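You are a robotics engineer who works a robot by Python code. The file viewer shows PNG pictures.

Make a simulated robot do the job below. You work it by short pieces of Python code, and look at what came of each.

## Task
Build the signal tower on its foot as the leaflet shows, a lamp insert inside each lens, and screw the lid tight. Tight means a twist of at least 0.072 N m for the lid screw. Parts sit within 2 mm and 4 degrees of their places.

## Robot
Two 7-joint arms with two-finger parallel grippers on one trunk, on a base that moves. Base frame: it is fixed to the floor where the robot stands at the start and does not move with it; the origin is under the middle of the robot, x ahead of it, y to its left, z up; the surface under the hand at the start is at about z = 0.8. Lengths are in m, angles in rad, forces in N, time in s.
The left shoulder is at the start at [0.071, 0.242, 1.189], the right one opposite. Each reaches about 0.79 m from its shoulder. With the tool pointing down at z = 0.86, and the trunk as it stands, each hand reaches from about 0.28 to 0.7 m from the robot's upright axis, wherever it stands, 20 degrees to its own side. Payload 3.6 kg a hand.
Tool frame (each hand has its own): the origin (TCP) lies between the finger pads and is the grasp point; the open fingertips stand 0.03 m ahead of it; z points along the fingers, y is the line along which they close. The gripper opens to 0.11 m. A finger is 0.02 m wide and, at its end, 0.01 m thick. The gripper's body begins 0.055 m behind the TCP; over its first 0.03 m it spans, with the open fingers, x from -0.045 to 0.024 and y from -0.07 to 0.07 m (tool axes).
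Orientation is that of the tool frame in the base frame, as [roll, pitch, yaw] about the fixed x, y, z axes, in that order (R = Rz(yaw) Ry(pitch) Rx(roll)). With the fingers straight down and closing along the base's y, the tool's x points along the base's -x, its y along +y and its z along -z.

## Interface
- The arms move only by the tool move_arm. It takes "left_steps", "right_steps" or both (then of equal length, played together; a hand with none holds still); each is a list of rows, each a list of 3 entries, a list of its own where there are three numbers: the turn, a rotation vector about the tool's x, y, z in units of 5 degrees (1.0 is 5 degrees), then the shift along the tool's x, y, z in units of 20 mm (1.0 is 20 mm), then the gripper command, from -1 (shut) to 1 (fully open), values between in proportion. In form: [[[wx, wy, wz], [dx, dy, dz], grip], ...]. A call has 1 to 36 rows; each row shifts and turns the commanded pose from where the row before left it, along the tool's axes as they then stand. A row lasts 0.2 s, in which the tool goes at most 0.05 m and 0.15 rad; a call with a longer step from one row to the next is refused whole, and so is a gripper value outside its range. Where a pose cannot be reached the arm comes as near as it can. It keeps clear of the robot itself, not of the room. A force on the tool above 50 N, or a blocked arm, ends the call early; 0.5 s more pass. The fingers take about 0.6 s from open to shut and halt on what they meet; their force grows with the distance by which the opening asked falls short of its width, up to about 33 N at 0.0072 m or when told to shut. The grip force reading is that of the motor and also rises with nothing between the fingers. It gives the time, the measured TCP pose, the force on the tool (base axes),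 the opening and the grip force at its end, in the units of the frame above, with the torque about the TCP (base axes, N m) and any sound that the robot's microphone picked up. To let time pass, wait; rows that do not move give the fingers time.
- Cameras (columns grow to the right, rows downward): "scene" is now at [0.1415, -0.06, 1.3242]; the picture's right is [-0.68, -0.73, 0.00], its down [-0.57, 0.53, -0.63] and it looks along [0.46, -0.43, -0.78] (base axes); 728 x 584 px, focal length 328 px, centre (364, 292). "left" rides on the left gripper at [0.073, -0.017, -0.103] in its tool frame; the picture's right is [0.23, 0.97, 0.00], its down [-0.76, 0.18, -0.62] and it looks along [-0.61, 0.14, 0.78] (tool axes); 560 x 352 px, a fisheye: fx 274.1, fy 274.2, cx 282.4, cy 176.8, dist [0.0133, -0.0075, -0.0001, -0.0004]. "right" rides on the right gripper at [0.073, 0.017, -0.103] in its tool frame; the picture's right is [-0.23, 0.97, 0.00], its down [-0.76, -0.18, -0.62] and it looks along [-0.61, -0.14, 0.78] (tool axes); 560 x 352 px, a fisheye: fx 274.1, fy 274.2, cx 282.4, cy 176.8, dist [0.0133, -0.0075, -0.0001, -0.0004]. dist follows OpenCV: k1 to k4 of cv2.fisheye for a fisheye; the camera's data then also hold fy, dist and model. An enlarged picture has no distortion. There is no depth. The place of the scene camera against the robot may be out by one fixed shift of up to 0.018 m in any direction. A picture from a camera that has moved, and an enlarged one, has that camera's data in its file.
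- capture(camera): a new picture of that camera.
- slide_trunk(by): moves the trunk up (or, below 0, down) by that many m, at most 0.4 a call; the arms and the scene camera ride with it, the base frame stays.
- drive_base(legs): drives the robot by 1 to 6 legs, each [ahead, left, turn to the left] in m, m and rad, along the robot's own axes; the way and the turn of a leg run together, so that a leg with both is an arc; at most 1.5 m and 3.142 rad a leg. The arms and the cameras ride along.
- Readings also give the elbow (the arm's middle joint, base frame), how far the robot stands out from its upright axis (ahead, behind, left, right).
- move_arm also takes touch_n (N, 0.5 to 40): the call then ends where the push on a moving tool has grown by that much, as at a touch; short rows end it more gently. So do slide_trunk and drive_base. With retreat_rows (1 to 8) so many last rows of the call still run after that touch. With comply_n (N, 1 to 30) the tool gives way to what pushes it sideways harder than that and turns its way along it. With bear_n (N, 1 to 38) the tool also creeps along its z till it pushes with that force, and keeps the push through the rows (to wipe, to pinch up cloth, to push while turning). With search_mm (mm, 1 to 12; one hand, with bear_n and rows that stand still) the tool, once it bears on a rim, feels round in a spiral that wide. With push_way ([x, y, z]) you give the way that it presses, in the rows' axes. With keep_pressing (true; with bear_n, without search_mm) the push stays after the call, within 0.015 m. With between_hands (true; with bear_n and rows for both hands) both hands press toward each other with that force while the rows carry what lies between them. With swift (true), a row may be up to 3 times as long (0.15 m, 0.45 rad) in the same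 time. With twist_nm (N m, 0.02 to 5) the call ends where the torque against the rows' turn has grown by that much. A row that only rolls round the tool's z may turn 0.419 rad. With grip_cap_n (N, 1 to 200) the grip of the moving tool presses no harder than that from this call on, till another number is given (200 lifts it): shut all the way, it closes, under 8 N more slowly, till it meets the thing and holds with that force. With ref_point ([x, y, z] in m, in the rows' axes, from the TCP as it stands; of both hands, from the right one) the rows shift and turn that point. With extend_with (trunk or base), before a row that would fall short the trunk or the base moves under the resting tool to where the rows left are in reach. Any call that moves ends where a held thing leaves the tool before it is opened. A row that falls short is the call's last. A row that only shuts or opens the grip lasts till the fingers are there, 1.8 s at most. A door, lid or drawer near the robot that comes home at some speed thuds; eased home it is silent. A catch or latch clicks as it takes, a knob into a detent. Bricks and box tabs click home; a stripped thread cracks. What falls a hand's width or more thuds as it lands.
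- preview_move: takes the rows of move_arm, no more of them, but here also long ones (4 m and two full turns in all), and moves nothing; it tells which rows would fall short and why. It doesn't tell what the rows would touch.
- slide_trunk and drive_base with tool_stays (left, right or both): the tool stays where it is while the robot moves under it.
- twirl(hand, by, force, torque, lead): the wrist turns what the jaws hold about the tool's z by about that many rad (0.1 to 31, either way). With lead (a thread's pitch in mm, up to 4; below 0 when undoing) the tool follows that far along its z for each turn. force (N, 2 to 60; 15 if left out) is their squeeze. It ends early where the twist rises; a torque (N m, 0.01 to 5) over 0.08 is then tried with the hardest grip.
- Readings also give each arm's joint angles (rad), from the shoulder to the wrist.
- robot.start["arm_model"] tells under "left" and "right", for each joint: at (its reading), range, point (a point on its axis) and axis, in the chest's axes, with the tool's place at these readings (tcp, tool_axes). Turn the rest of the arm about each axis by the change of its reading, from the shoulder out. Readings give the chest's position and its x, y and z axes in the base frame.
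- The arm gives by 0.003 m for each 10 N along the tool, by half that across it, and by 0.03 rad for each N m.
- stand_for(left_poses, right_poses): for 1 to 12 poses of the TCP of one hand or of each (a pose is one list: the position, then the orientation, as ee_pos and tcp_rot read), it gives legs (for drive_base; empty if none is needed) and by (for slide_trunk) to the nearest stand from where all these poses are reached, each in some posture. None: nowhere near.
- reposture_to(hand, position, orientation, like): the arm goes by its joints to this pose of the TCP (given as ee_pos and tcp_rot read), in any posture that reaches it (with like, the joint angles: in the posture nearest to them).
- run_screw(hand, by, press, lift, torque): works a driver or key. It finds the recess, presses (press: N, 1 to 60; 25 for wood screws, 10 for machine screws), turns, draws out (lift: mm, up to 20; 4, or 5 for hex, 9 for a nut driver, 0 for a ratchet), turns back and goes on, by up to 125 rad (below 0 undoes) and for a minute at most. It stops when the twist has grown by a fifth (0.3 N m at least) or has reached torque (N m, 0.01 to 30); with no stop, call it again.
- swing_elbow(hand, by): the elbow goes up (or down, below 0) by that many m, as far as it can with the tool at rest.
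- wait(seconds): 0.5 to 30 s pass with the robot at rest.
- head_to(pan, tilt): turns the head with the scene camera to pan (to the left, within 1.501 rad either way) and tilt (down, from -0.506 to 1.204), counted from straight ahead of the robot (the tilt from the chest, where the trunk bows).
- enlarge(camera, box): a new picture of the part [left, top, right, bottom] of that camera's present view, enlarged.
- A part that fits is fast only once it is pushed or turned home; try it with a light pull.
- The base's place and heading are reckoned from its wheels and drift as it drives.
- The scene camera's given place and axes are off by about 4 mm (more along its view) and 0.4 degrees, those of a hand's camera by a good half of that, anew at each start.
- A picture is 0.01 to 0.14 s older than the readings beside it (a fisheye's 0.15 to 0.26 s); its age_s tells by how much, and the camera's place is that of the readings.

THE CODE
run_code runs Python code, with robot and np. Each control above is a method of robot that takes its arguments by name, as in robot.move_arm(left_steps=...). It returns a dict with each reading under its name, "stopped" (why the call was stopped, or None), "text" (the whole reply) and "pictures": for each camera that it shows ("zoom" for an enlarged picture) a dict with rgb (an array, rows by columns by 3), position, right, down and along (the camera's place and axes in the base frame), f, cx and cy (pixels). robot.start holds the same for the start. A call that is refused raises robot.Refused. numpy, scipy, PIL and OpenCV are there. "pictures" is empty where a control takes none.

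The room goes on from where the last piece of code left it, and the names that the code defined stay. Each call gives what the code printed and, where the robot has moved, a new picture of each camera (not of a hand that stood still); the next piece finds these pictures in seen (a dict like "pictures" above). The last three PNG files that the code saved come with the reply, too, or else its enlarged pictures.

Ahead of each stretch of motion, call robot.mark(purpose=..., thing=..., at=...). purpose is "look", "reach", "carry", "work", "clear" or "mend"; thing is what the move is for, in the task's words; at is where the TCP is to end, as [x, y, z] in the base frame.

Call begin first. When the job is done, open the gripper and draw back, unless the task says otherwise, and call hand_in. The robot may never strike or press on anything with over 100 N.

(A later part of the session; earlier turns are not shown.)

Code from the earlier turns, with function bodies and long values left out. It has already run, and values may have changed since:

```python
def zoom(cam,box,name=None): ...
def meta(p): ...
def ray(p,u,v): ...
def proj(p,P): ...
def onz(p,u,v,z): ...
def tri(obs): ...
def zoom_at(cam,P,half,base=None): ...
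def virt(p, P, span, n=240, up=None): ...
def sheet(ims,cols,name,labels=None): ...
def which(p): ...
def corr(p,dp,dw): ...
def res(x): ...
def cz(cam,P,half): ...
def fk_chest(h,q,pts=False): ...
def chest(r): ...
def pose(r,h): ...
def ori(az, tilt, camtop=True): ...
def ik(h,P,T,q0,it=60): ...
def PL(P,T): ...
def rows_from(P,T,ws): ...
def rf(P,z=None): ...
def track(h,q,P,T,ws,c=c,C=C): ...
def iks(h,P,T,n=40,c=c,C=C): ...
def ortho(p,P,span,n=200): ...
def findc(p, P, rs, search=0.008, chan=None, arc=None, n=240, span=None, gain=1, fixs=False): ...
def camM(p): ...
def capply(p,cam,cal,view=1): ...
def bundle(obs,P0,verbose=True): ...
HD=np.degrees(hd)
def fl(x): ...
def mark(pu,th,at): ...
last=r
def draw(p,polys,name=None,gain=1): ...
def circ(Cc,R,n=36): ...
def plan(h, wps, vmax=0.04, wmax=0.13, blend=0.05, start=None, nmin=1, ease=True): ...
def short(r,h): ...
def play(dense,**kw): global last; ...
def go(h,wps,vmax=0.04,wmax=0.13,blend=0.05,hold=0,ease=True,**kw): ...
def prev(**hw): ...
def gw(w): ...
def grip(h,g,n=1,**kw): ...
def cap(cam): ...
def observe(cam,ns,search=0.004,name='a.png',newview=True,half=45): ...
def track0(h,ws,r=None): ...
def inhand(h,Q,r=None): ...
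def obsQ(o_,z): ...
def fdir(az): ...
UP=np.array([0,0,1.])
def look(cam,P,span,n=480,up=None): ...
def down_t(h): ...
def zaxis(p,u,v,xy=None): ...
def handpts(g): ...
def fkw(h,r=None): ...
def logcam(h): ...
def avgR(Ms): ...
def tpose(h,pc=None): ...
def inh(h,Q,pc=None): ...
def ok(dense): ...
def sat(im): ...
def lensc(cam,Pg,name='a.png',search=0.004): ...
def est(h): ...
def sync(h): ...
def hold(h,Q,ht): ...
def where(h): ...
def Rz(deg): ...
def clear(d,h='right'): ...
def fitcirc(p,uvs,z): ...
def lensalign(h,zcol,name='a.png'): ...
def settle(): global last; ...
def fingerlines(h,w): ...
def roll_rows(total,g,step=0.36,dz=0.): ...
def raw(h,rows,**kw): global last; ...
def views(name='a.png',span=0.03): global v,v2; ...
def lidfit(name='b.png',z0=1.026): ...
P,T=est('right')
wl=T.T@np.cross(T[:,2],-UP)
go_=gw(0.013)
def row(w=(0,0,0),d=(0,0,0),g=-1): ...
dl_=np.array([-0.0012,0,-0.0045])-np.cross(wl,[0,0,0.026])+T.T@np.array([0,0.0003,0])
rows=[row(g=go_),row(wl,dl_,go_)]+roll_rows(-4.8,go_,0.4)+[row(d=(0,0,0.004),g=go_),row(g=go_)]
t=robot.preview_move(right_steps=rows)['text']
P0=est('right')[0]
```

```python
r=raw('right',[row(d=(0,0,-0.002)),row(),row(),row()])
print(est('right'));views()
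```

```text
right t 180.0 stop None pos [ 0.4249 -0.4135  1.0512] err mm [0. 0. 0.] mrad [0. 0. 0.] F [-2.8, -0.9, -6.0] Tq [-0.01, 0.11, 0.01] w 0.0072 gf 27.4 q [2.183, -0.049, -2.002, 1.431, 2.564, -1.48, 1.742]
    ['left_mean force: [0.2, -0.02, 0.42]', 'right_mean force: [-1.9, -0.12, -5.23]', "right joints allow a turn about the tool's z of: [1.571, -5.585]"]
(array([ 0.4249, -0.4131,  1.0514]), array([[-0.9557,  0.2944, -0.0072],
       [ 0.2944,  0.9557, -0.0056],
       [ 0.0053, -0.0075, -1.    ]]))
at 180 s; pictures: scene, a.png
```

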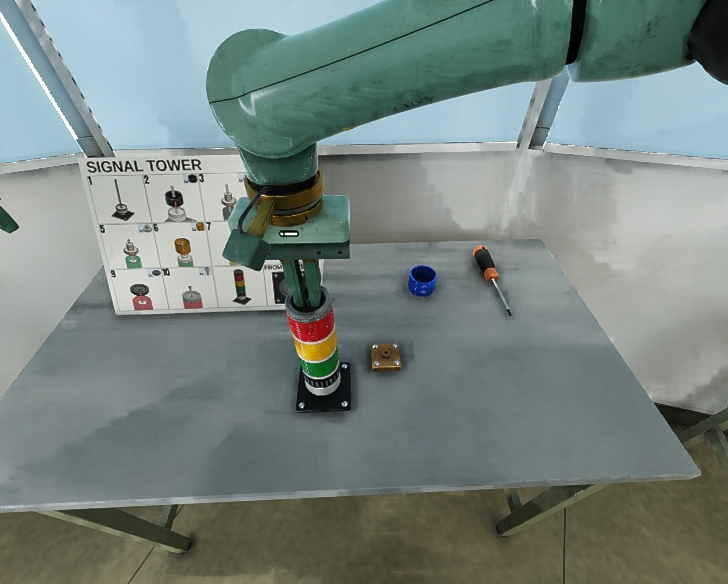

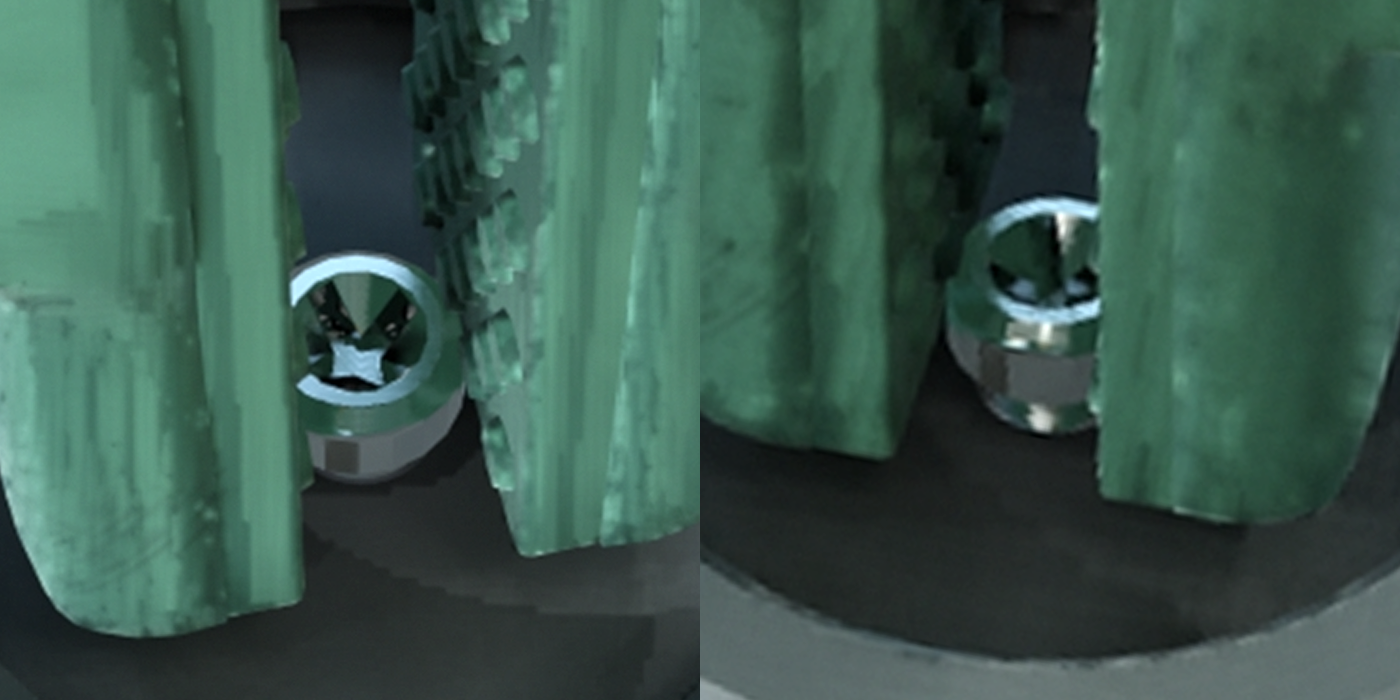

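```python
P,T=est('right')
wl=0.7*T.T@np.cross(T[:,2],-UP)
dl_=np.array([0.0006,0,-0.0025])-np.cross(wl,[0,0,0.026])
rows=[row(g=go_),row(wl,dl_,go_)]+roll_rows(-4.8,go_,0.4)+[row(g=go_)]*2
t=robot.preview_move(right_steps=rows)['text'];print(t)
if 'every row' in t:
    r=raw('right',rows);q=lidfit()
    r=raw('right',[row(d=(q[0],q[1],0.0015),g=go_)]+[row(d=(0,0,0.0012),g=go_)]*8,touch_n=2.5)
    settle();print(last['right_mean force'],est('right'));q=lidfit();views(span=0.045)
```

```text
every row is in reach
right t 184.2 stop None pos [ 0.4256 -0.4126  1.0553] err mm [0. 0. 0.] mrad [0. 0. 0.] F [0.4, 0.0, 0.9] Tq [0.01, 0.01, 0.02] w 0.0134 gf 0.1 q [1.567, -0.021, -1.213, 1.443, 2.311, -2.447, -2.417]
    ['left_mean force: [0.03, -0.39, 0.12]', 'right_mean force: [-0.22, -0.27, 0.13]', "right joints allow a turn about the tool's z of: [6.283, -0.873]"]
lid top centre in tool [ 0.53  1.04 29.41] scale 1.001
right t 186.6 stop stopped in row 9 (right hand): the force on the tool changed by as much as was asked; the commanded pose now lies on the row's line, as far along as the tool got pos [ 0.4263 -0.4122  1.0483] err mm [0. 0. 0.] mrad [0. 0. 0.] F [-1.0, 0.4, 0.7] Tq [0.0, 0.01, 0.01] w 0.0135 gf 0.4 q [1.545, -0.024, -1.211, 1.436, 2.283, -2.442, -2.426]
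    ["right joints allow a turn about the tool's z of: [6.283, -0.873]", "stopped in row 9 (right hand): the force on the tool changed by as much as was asked; the commanded pose now lies on the row's line, as far along as the tool got"]
[-0.03, 0.14, 0.7] (array([ 0.4262, -0.4126,  1.0487]), array([[ 0.2148,  0.9766,  0.0047],
       [ 0.9767, -0.2148,  0.0003],
       [ 0.0013,  0.0045, -1.    ]]))
lid top centre in tool [ 0.5   0.01 21.34] scale 1.0155
at 187 s; pictures: scene, right, b.png, a.png
```

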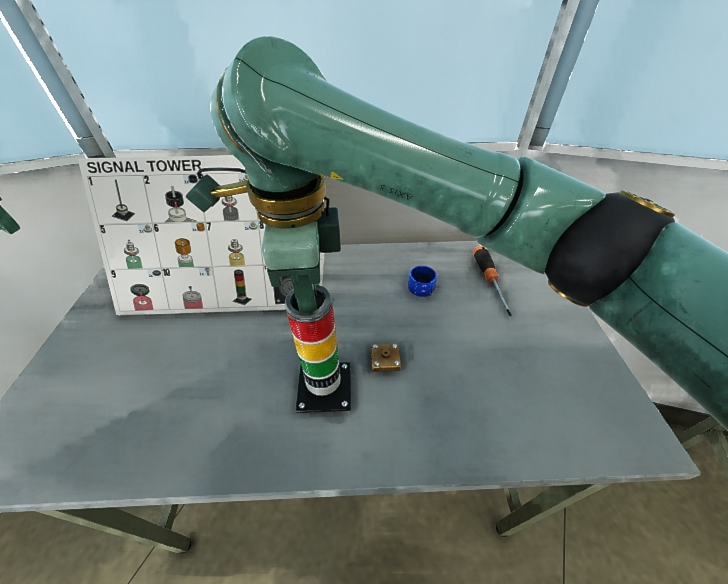

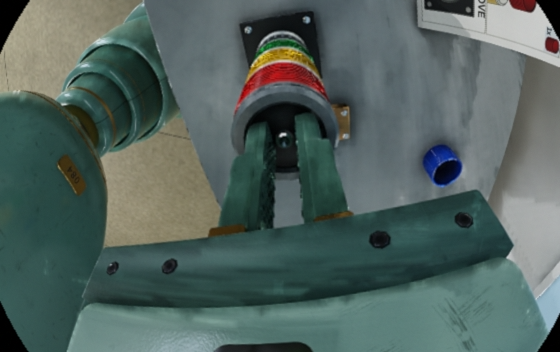

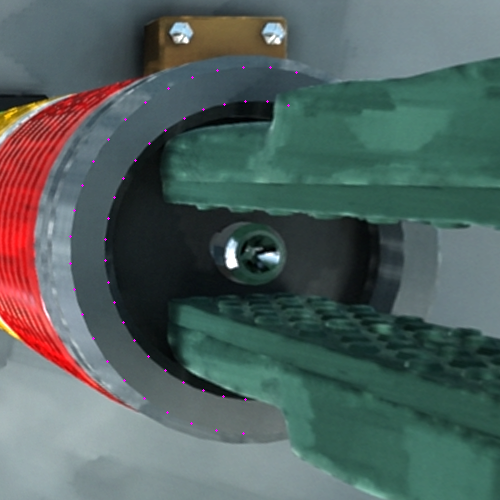

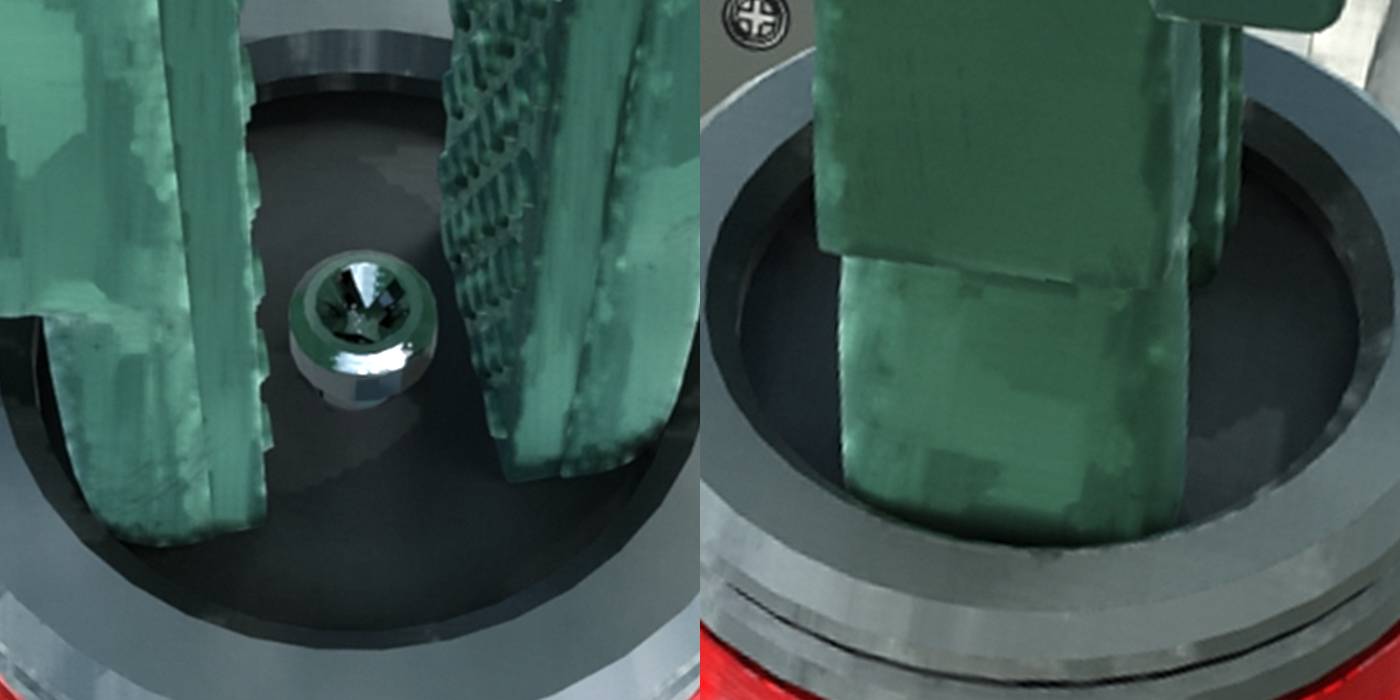

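```python
def gapview(name='a.png'):
    v2=look('scene',np.array([0.4255,-0.4133,1.022]),0.03,600);GAP.append(draw(v2,[],gain=1.5));sheet(GAP[-3:],3,name)
GAP=[]
r=raw('right',[row(d=(0.0003,0,-0.002),g=go_),row(g=-1)],grip_cap_n=13)
r=raw('right',roll_rows(4.7,-1,0.36,dz=0.0006),comply_n=3,twist_nm=0.08)
print(est('right')[0]);q=lidfit();gapview()
```

```text
right t 187.9 stop None pos [ 0.4238 -0.4112  1.0495] err mm [0. 0. 0.] mrad [0. 0. 0.] F [1.6, -1.1, -0.2] Tq [-0.02, 0.01, 0.02] w 0.0083 gf 9.1 q [1.552, -0.021, -1.213, 1.443, 2.29, -2.442, -2.421]
    ["right joints allow a turn about the tool's z of: [6.283, -0.873]"]
right t 191.3 stop None pos [ 0.4248 -0.4125  1.0495] err mm [0. 0. 0.] mrad [0. 0. 0.] F [-0.5, 0.9, 0.6] Tq [0.01, 0.06, -0.02] w 0.0079 gf 23.7 q [2.272, -0.098, -2.128, 1.44, 2.655, -1.349, 1.532]
    ["right joints allow a turn about the tool's z of: [1.571, -5.585]"]
[ 0.4247 -0.4124  1.0492]
lid top centre in tool [-0.02  0.19 22.13] scale 1.0092
at 191 s; pictures: scene, right, b.png, a.png
```

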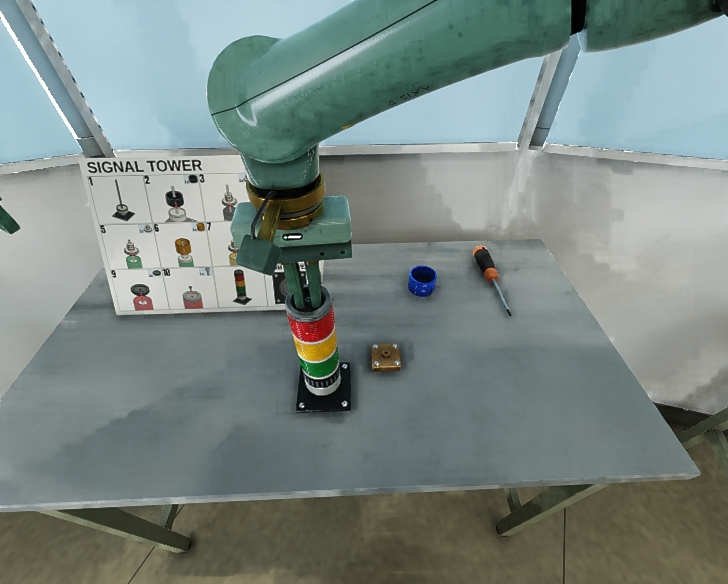

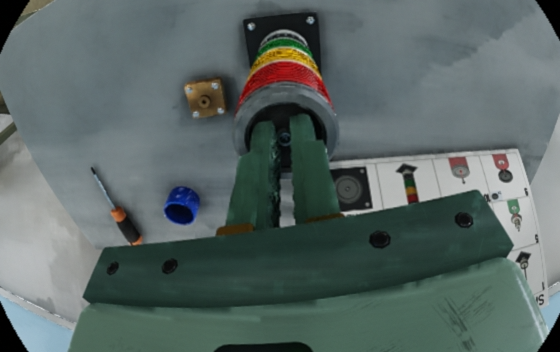

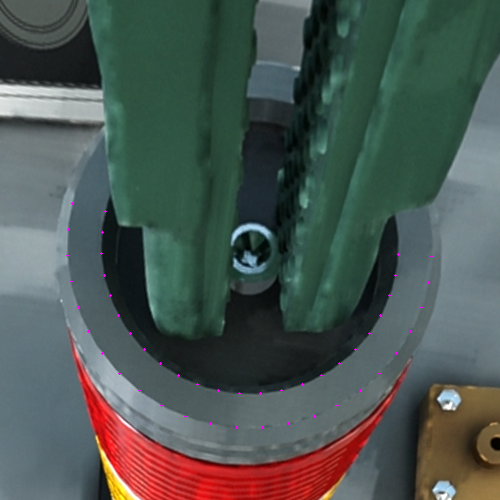

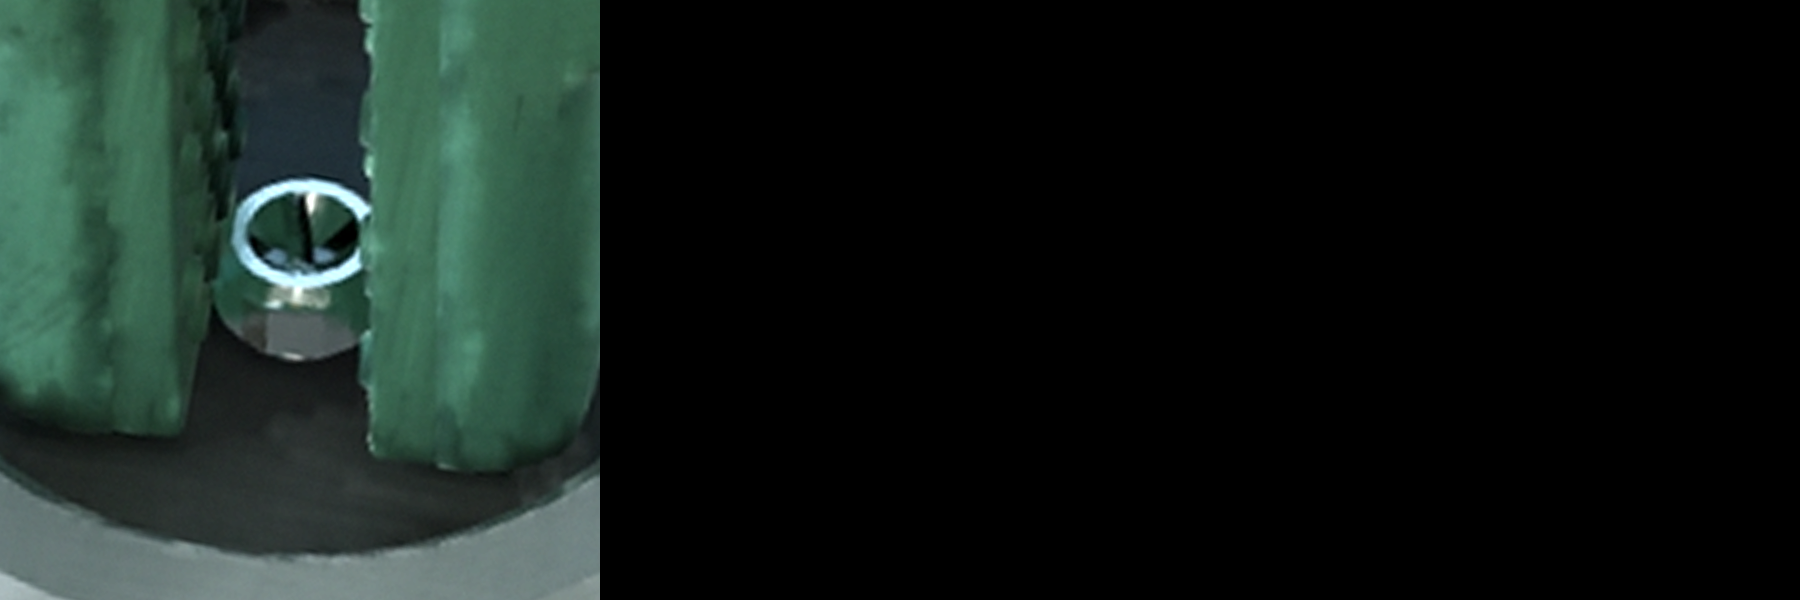

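```python
def back(ang=4.7,ztool=22.9e-3):
    P,T=est('right')
    wl=0.5*T.T@np.cross(T[:,2],-UP)
    rows=[row(g=go_),row(wl,np.array([0,0,-0.0055])-np.cross(wl,[0,0,0.026]),go_)]+roll_rows(-ang,go_,0.4)+[row(g=go_)]*2
    t=robot.preview_move(right_steps=rows)['text'];assert 'every row' in t,t
    r=raw('right',rows);q=lidfit();assert abs(q[0])<0.003 and abs(q[1])<0.003
    z=est('right')[0][2];dz=0.5*((q[2]-ztool)+(z-1.0485-(ztool-0.0213)));print('z',z,'down',dz)
    r=raw('right',[row(d=(q[0],q[1],dz*0.2),g=go_),row(d=(0,0,dz*0.45),g=go_),row(d=(0,0,dz*0.35),g=go_)],touch_n=4)
    assert not r['stopped']
back()
r=raw('right',[row(g=-1)],grip_cap_n=18)
r=raw('right',roll_rows(4.7,-1,0.3,dz=0.0006),comply_n=3,twist_nm=0.07)
print(est('right')[0]);q=lidfit();gapview()
```

```text
right t 195.0 stop None pos [ 0.4244 -0.4127  1.0554] err mm [0. 0. 0.] mrad [0. 0. 0.] F [-0.3, -0.1, -0.3] Tq [0.05, 0.0, -0.01] w 0.013 gf 0.0 q [1.541, -0.028, -1.176, 1.445, 2.321, -2.505, -2.384]
    ['left_mean force: [0.2, 0.37, -0.06]', 'right_mean force: [0.3, 0.14, 0.32]', "right joints allow a turn about the tool's z of: [6.283, -0.873]"]
lid top centre in tool [ 1.    0.97 28.33] scale 1.0111
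z 1.055722371730513 down 0.005525751613170579
right t 196.0 stop None pos [ 0.4264 -0.4119  1.049 ] err mm [0. 0. 0.] mrad [0. 0. 0.] F [1.1, -1.1, 0.6] Tq [0.0, 0.02, -0.04] w 0.013 gf 0.0 q [1.525, -0.033, -1.175, 1.44, 2.299, -2.501, -2.389]
    ["right joints allow a turn about the tool's z of: [6.283, -0.873]"]
right t 196.6 stop None pos [ 0.426  -0.4123  1.0487] err mm [0. 0. 0.] mrad [0. 0. 0.] F [-2.9, 0.0, 1.2] Tq [-0.01, 0.07, -0.01] w 0.0082 gf 18.2 q [1.524, -0.033, -1.175, 1.438, 2.302, -2.499, -2.391]
    ['left_mean force: [0.21, 0.16, -0.22]', 'right_mean force: [-0.93, 0.2, -0.05]', "right joints allow a turn about the tool's z of: [6.283, -0.873]"]
right t 200.4 stop None pos [ 0.4251 -0.4125  1.0482] err mm [0. 0. 0.] mrad [0. 0. 0.] F [-3.2, 0.6, 0.2] Tq [0.03, 0.12, 0.03] w 0.0081 gf 17.1 q [2.251, -0.082, -2.098, 1.443, 2.628, -1.372, 1.562]
    ["right joints allow a turn about the tool's z of: [1.571, -5.585]"]
[ 0.4249 -0.4124  1.0483]
lid top centre in tool [-0.35  0.21 21.59] scale 1.0068
at 200 s; pictures: scene, b.png, a.png
```

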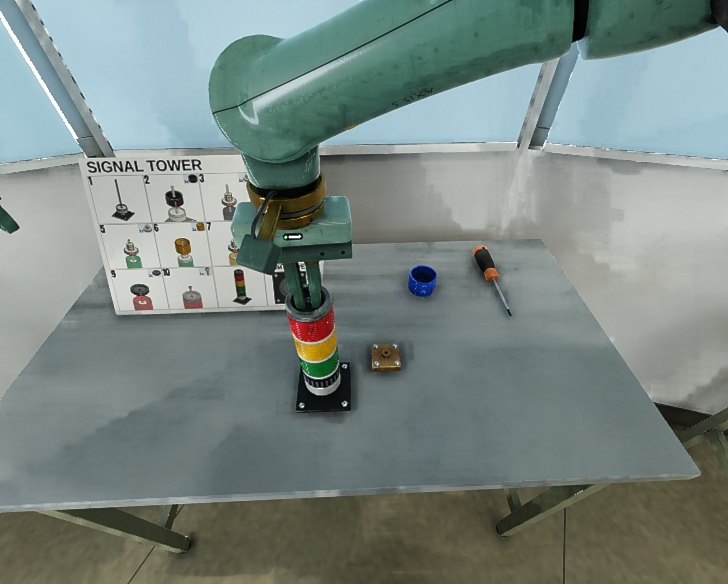

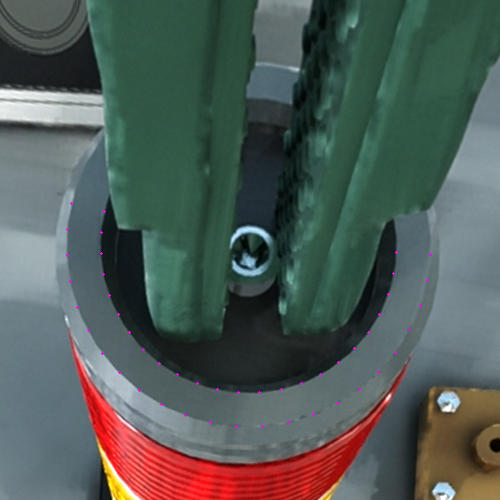

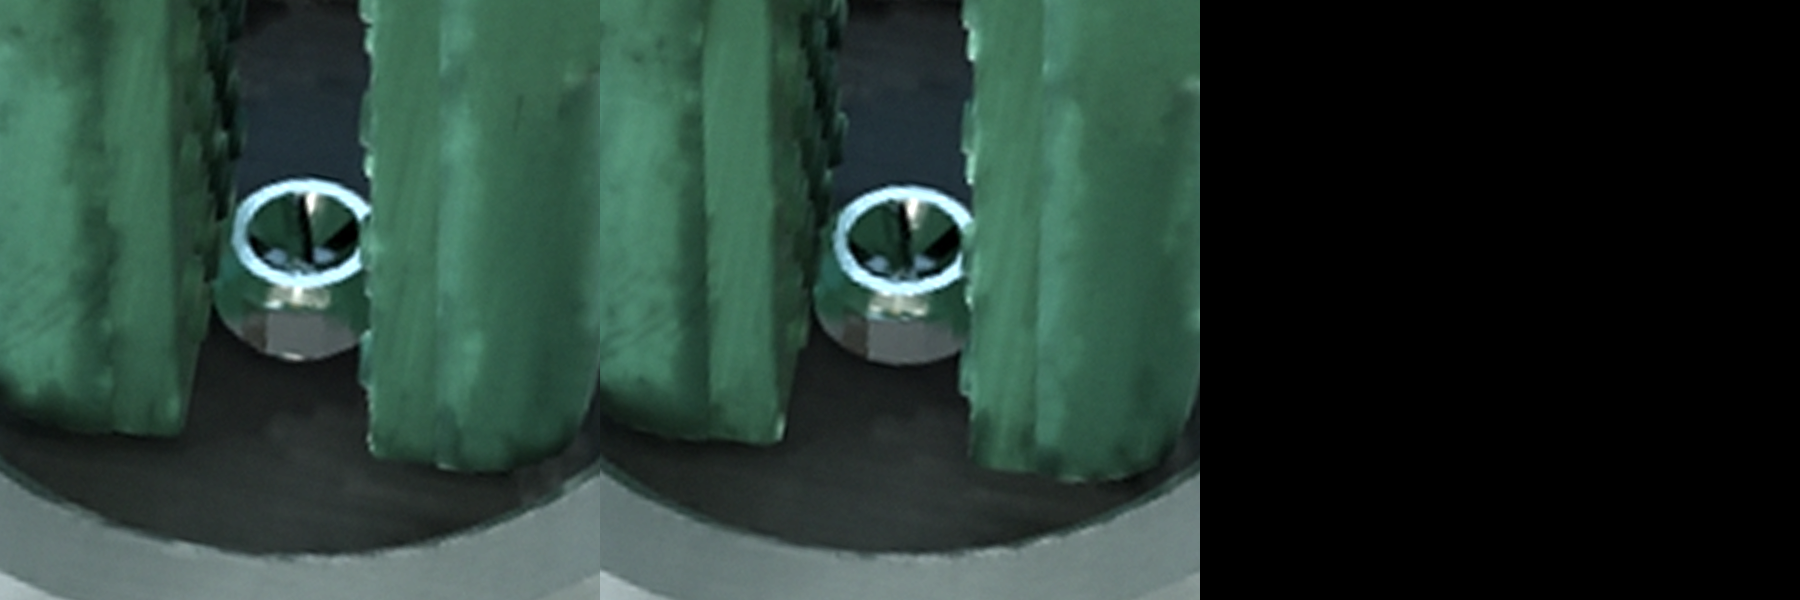

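```python
back(ztool=23.3e-3)
r=raw('right',[row(g=-1)],grip_cap_n=18);q=lidfit()
r=raw('right',roll_rows(4.7,-1,0.28,dz=0.0004),comply_n=3,twist_nm=0.07)
print(est('right')[0]);q=lidfit();gapview()
```

```text
right t 204.2 stop None pos [ 0.4258 -0.4137  1.0553] err mm [0. 0. 0.] mrad [0. 0. 0.] F [0.8, -1.0, -0.1] Tq [0.03, 0.01, 0.03] w 0.0129 gf 0.0 q [1.562, -0.023, -1.203, 1.44, 2.316, -2.463, -2.414]
    ['left_mean force: [-0.09, -0.36, -0.07]', 'right_mean force: [0.18, -0.12, -0.36]', "right joints allow a turn about the tool's z of: [6.283, -0.873]"]
lid top centre in tool [ 1.45  0.43 28.71] scale 1.0085
z 1.0556096895824882 down 0.0052578799578198165
right t 205.1 stop None pos [ 0.4271 -0.4124  1.0507] err mm [0. 0. 0.] mrad [0. 0. 0.] F [-0.3, -0.9, 0.7] Tq [0.0, 0.02, -0.02] w 0.0129 gf 0.0 q [1.548, -0.026, -1.203, 1.436, 2.299, -2.459, -2.417]
    ["right joints allow a turn about the tool's z of: [6.283, -0.873]"]
right t 205.7 stop None pos [ 0.4258 -0.4115  1.0502] err mm [0. 0. 0.] mrad [0. 0. 0.] F [-0.4, 2.0, 0.7] Tq [0.07, 0.05, -0.02] w 0.0079 gf 21.2 q [1.548, -0.024, -1.203, 1.443, 2.293, -2.457, -2.416]
    ['left_mean force: [-0.33, -0.3, -0.12]', 'right_mean force: [-0.96, 0.11, 0.34]', "right joints allow a turn about the tool's z of: [6.283, -0.873]"]
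lid top centre in tool [-0.22  0.45 23.51] scale 1.0073
right t 209.8 stop None pos [ 0.4247 -0.4129  1.0498] err mm [0. 0. 0.] mrad [0. 0. 0.] F [-2.7, 1.7, -0.9] Tq [0.12, 0.12, 0.01] w 0.0079 gf 21.5 q [2.269, -0.089, -2.117, 1.443, 2.653, -1.356, 1.545]
    ["right joints allow a turn about the tool's z of: [1.571, -5.585]"]
[ 0.4248 -0.4124  1.0499]
lid top centre in tool [-0.77  0.22 22.76] scale 1.0121
at 210 s; pictures: scene, b.png, a.png
```

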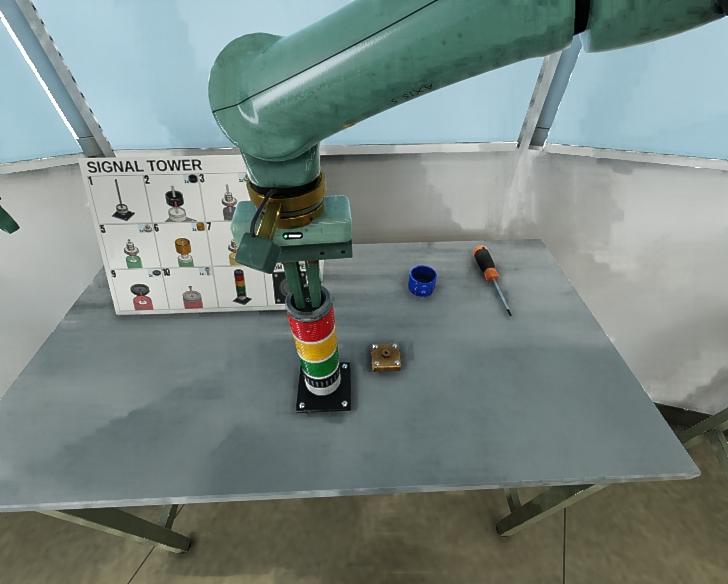

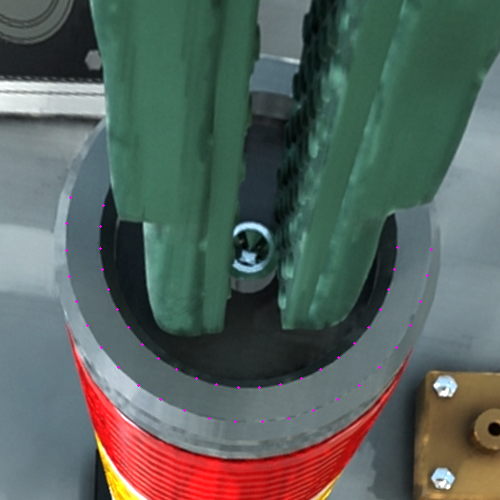

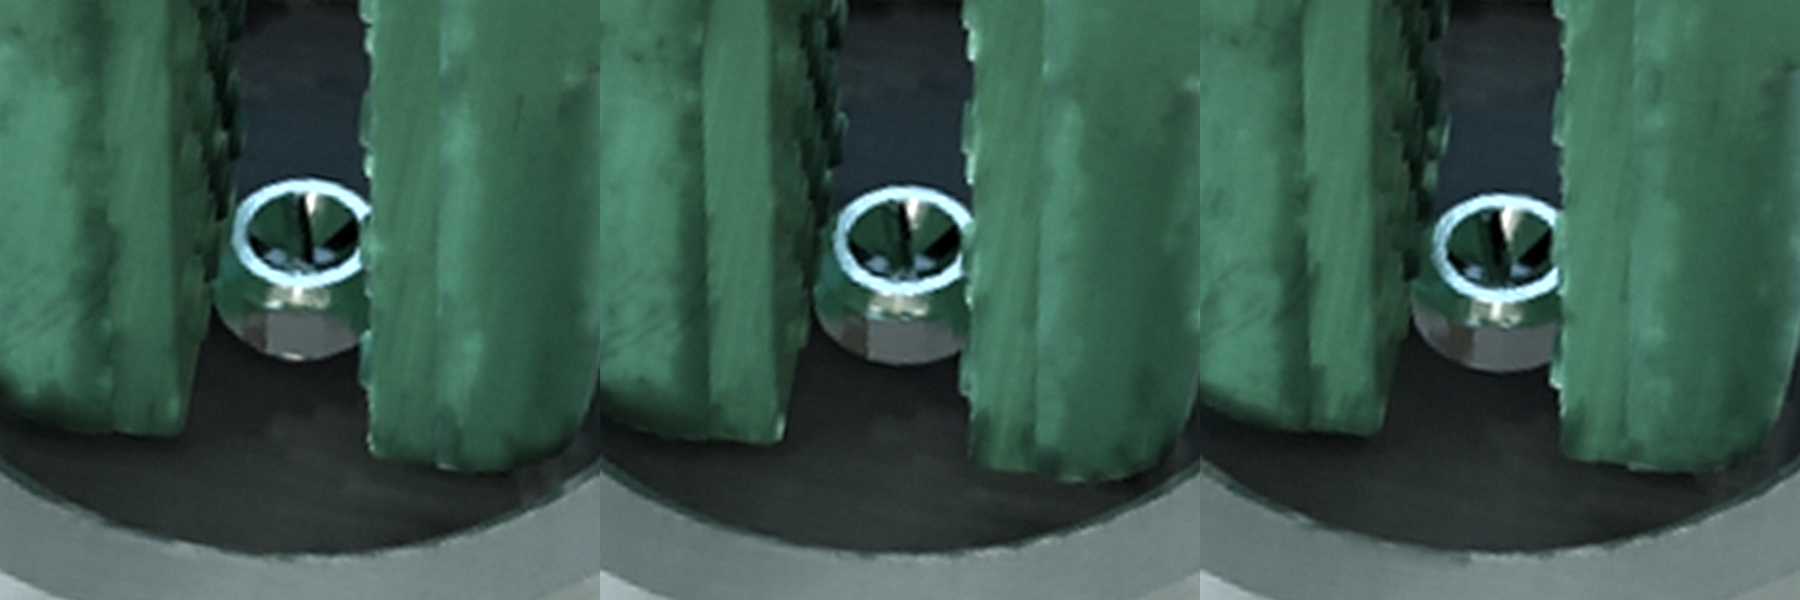

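```python
def azim(): return np.degrees(last['right_tcp_rot'][2])-HD
back(ztool=22.8e-3)
r=raw('right',[row(g=-1)],grip_cap_n=22);q=lidfit();print('az',azim())
r=raw('right',roll_rows(4.7,-1,0.2,dz=0.0003),comply_n=3,twist_nm=0.07)
print(est('right')[0],'az',azim());q=lidfit();gapview()
```

```text
right t 213.8 stop None pos [ 0.425  -0.4138  1.0548] err mm [0. 0. 0.] mrad [0. 0. 0.] F [0.1, -0.1, 0.9] Tq [-0.02, 0.01, 0.0] w 0.0126 gf 0.0 q [1.555, -0.019, -1.199, 1.445, 2.313, -2.466, -2.405]
    ['left_mean force: [0.11, -0.24, -0.04]', 'right_mean force: [0.0, 0.12, -0.13]', "right joints allow a turn about the tool's z of: [6.283, -0.873]"]
lid top centre in tool [ 2.11 -0.04 29.15] scale 1.0094
z 1.055784254638913 down 0.0060684876372307205
right t 214.8 stop None pos [ 0.4268 -0.4119  1.0499] err mm [0. 0. 0.] mrad [0. 0. 0.] F [0.6, 0.0, -0.6] Tq [0.02, 0.01, 0.01] w 0.0126 gf 0.0 q [1.539, -0.026, -1.199, 1.44, 2.29, -2.463, -2.41]
    ["right joints allow a turn about the tool's z of: [6.283, -0.873]"]
right t 215.4 stop None pos [ 0.4269 -0.4118  1.0501] err mm [0. 0. 0.] mrad [0. 0. 0.] F [1.6, -1.0, 1.7] Tq [-0.03, 0.01, 0.04] w 0.0075 gf 23.0 q [1.539, -0.028, -1.199, 1.44, 2.29, -2.461, -2.41]
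    ['left_mean force: [0.23, 0.14, 0.21]', 'right_mean force: [0.32, 0.02, 0.51]', "right joints allow a turn about the tool's z of: [6.283, -0.873]"]
lid top centre in tool [-0.56  0.53 23.12] scale 1.0049
az 92.87645859070645
right t 220.8 stop None pos [ 0.4233 -0.4138  1.0493] err mm [0. 0. 0.] mrad [0. 0. 0.] F [-0.1, 2.6, -1.4] Tq [0.03, 0.0, -0.01] w 0.0075 gf 23.1 q [2.264, -0.084, -2.112, 1.454, 2.627, -1.346, 1.55]
    ["right joints allow a turn about the tool's z of: [1.571, -5.585]"]
[ 0.4236 -0.413   1.0495] az 183.4037902213765
lid top centre in tool [-0.59 -0.2  22.31] scale 1.0104
at 221 s; pictures: scene, b.png, a.png
```

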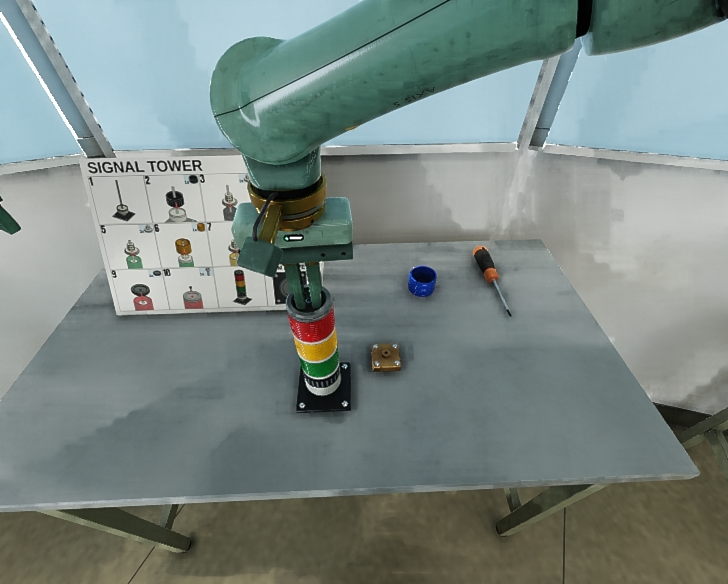

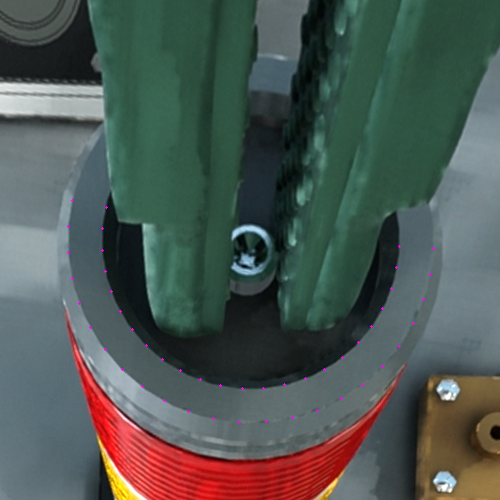

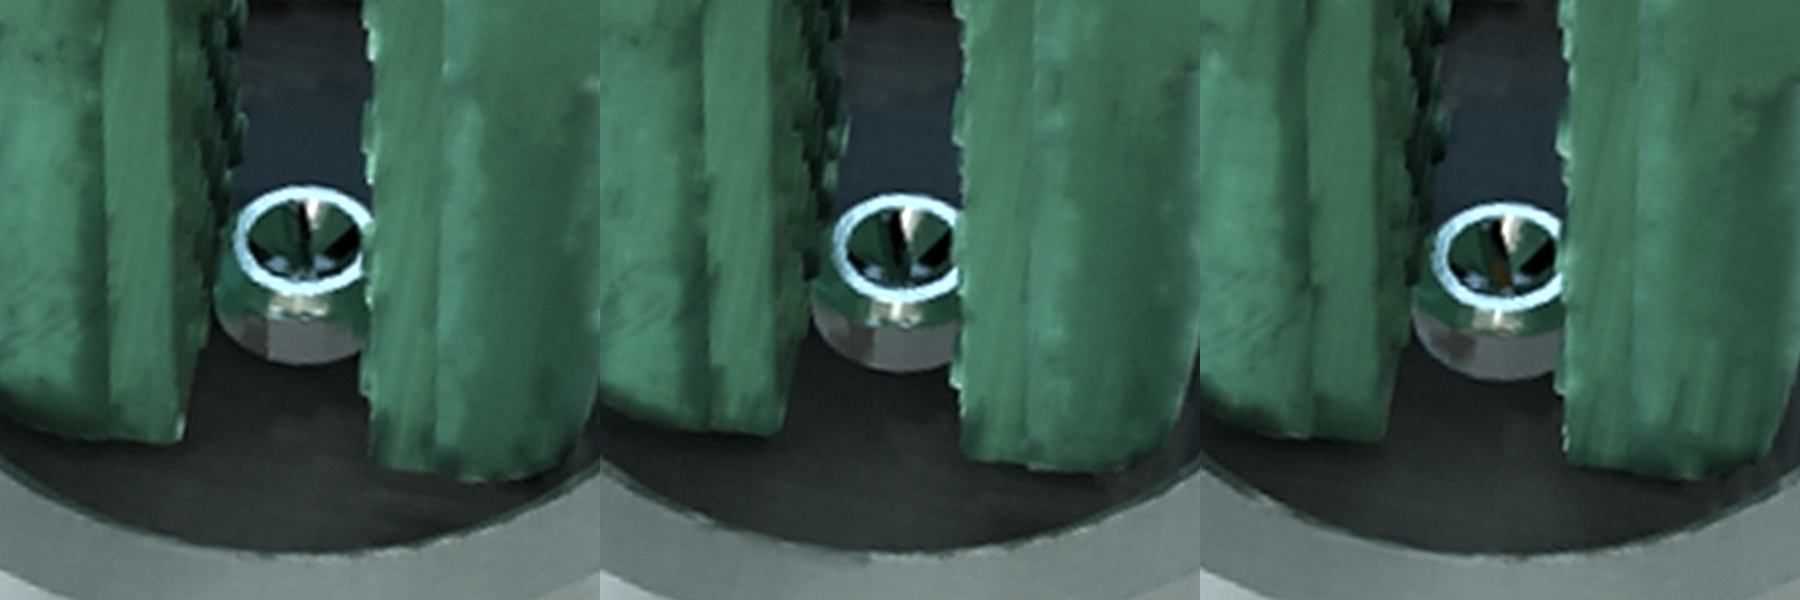

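```python
back(ztool=22.5e-3)
r=raw('right',[row(g=-1)],grip_cap_n=24);q=lidfit();print('az',azim())
r=raw('right',roll_rows(4.7,-1,0.17,dz=0.0002),comply_n=3,twist_nm=0.07)
print(est('right')[0],'az',azim());q=lidfit();gapview()
```

```text
right t 224.9 stop None pos [ 0.4257 -0.4135  1.0538] err mm [0. 0. 0.] mrad [0. 0. 0.] F [0.3, 0.3, 0.3] Tq [0.01, 0.02, -0.02] w 0.0128 gf 0.1 q [1.566, -0.021, -1.21, 1.44, 2.316, -2.457, -2.41]
    ['left_mean force: [-0.12, -0.16, 0.54]', 'right_mean force: [-0.26, 0.14, 0.14]', "right joints allow a turn about the tool's z of: [6.283, -0.873]"]
lid top centre in tool [ 1.48  0.99 29.32] scale 1.0081
z 1.0555890034771096 down 0.00635695997289009
right t 225.8 stop None pos [ 0.426  -0.4121  1.0488] err mm [0. 0. 0.] mrad [0. 0. 0.] F [0.1, 1.2, -0.2] Tq [0.01, 0.03, -0.02] w 0.0128 gf 0.0 q [1.548, -0.026, -1.208, 1.436, 2.293, -2.454, -2.417]
    ["right joints allow a turn about the tool's z of: [6.283, -0.873]"]
right t 226.4 stop None pos [ 0.4257 -0.4124  1.0486] err mm [0. 0. 0.] mrad [0. 0. 0.] F [-2.0, 0.4, -0.3] Tq [0.0, 0.05, 0.0] w 0.0075 gf 22.9 q [1.548, -0.024, -1.208, 1.435, 2.297, -2.454, -2.419]
    ['left_mean force: [0.12, 0.1, -0.04]', 'right_mean force: [-1.37, 0.37, 0.27]', "right joints allow a turn about the tool's z of: [6.283, -0.873]"]
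lid top centre in tool [ 0.03  0.34 22.41] scale 1.0095
az 92.99105014973262
right t 234.5 stop stopped in row 23 (right hand): the torque grew by the amount asked; the commanded pose is now the measured one pos [ 0.4252 -0.4127  1.0483] err mm [0. 0. 0.] mrad [0. 0. 0.] F [-1.5, 0.6, 0.5] Tq [-0.03, 0.03, -0.02] w 0.0076 gf 22.8 q [2.108, -0.016, -1.915, 1.44, 2.484, -1.552, 0.665]
    ["right joints allow a turn about the tool's z of: [2.618, -4.538]", 'stopped in row 23 (right hand): the torque grew by the amount asked; the commanded pose is now the measured one']
[ 0.425  -0.4129  1.049 ] az -115.90936195496553
lid top centre in tool [ 1.03 -0.54 22.17] scale 1.0074
at 235 s; pictures: scene, right, b.png, a.png
```

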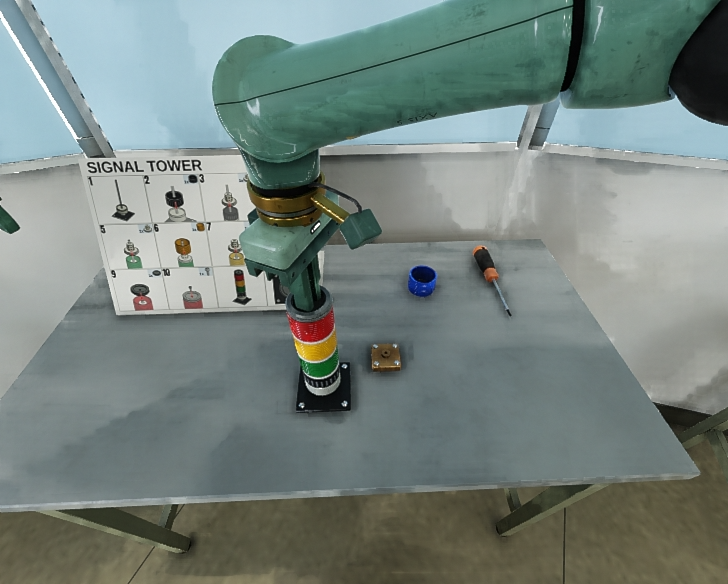

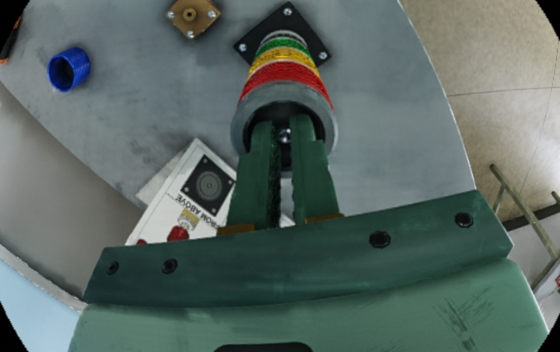

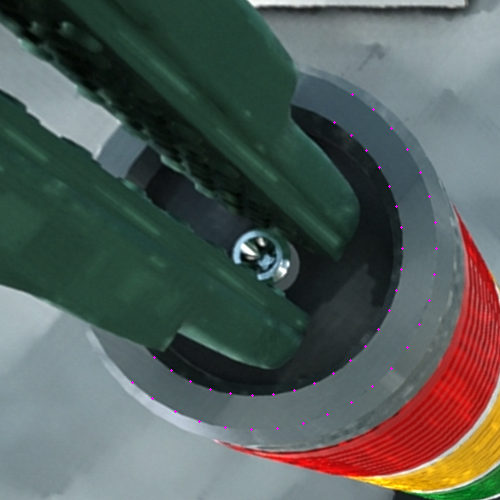

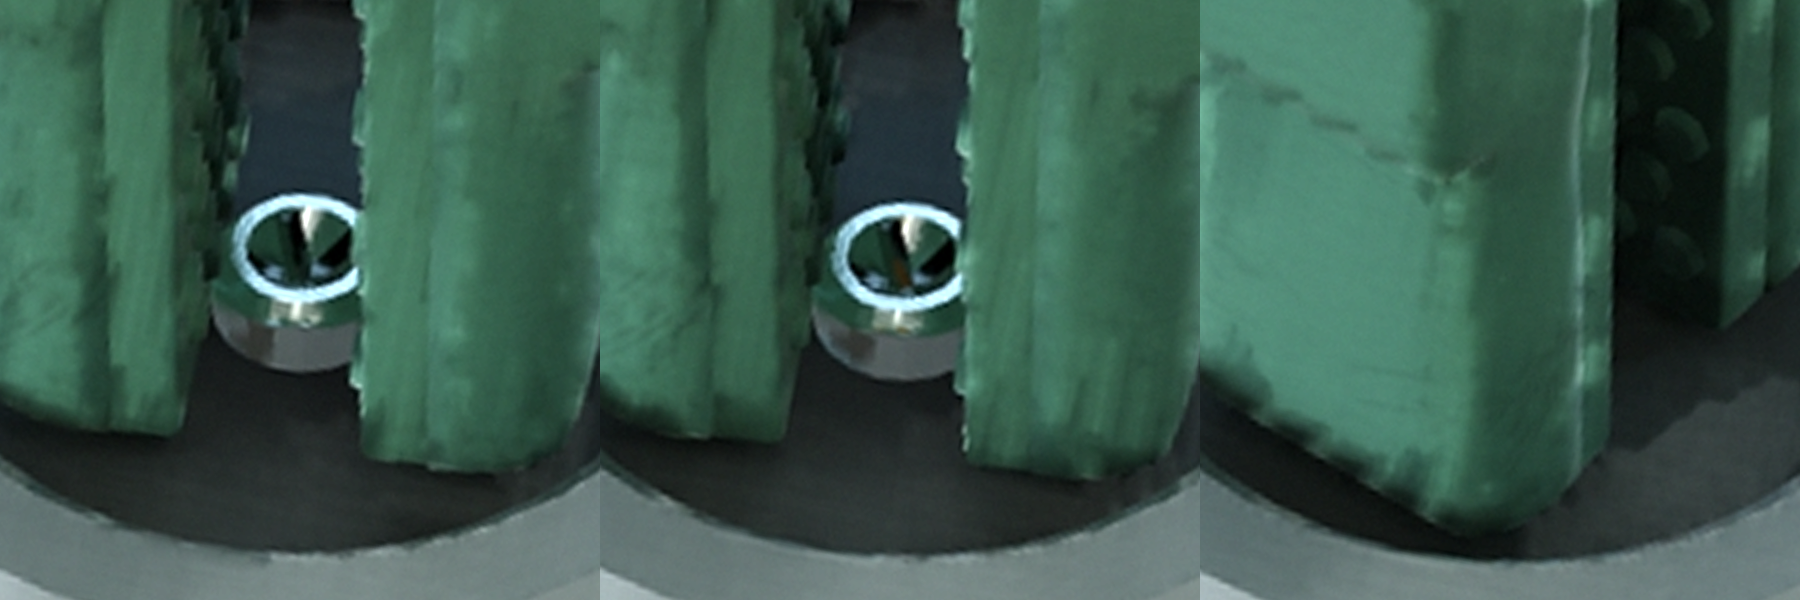

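```python
STAR=[]
def star(name='a.png'):
    P,T=tpose('right');c_=P+T@[0,0,0.025];ph=look('right',c_,0.02,300)['src']
    STAR.append(np.clip(ortho(ph,c_,0.014,500)*1.2,0,255).astype(np.uint8));sheet(STAR[-3:],3,name)
r=raw('right',[row(g=-1)],grip_cap_n=200);settle();star();a0=azim()
r=raw('right',[row(w=(0,0,0.03))]*30,twist_nm=0.11)
print('turned',a0-azim())
tq=[settle()['right_wrist_torque'][2] for _ in range(2)];print(tq,last['right_mean force'],last['right_grip_force']);star();q=lidfit()
```

```text
right t 234.8 stop None pos [ 0.4252 -0.4127  1.0483] err mm [0. 0. 0.] mrad [0. 0. 0.] F [-0.5, 0.4, 0.2] Tq [0.0, 0.01, 0.0] w 0.0076 gf 23.1 q [2.108, -0.016, -1.915, 1.44, 2.484, -1.552, 0.665]
    ['left_mean force: [-0.15, 0.31, -0.07]', 'right_mean force: [-1.96, 0.12, 0.74]', "right joints allow a turn about the tool's z of: [2.618, -4.538]"]
right t 243.2 stop None pos [ 0.4248 -0.4125  1.0482] err mm [0. 0. 0.] mrad [0. 0. 0.] F [2.1, 1.5, 2.0] Tq [0.08, -0.05, 0.06] w 0.0075 gf 22.3 q [2.185, -0.042, -2.009, 1.45, 2.545, -1.447, 1.487]
    ["right joints allow a turn about the tool's z of: [1.745, -5.411]"]
turned -308.36588533940903
[0.04, 0.02] [1.54, 2.02, 1.15] 22.7
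lid top centre in tool [ 0.35 -0.55 22.12] scale 1.0013
at 244 s; pictures: scene, right, a.png, b.png
```

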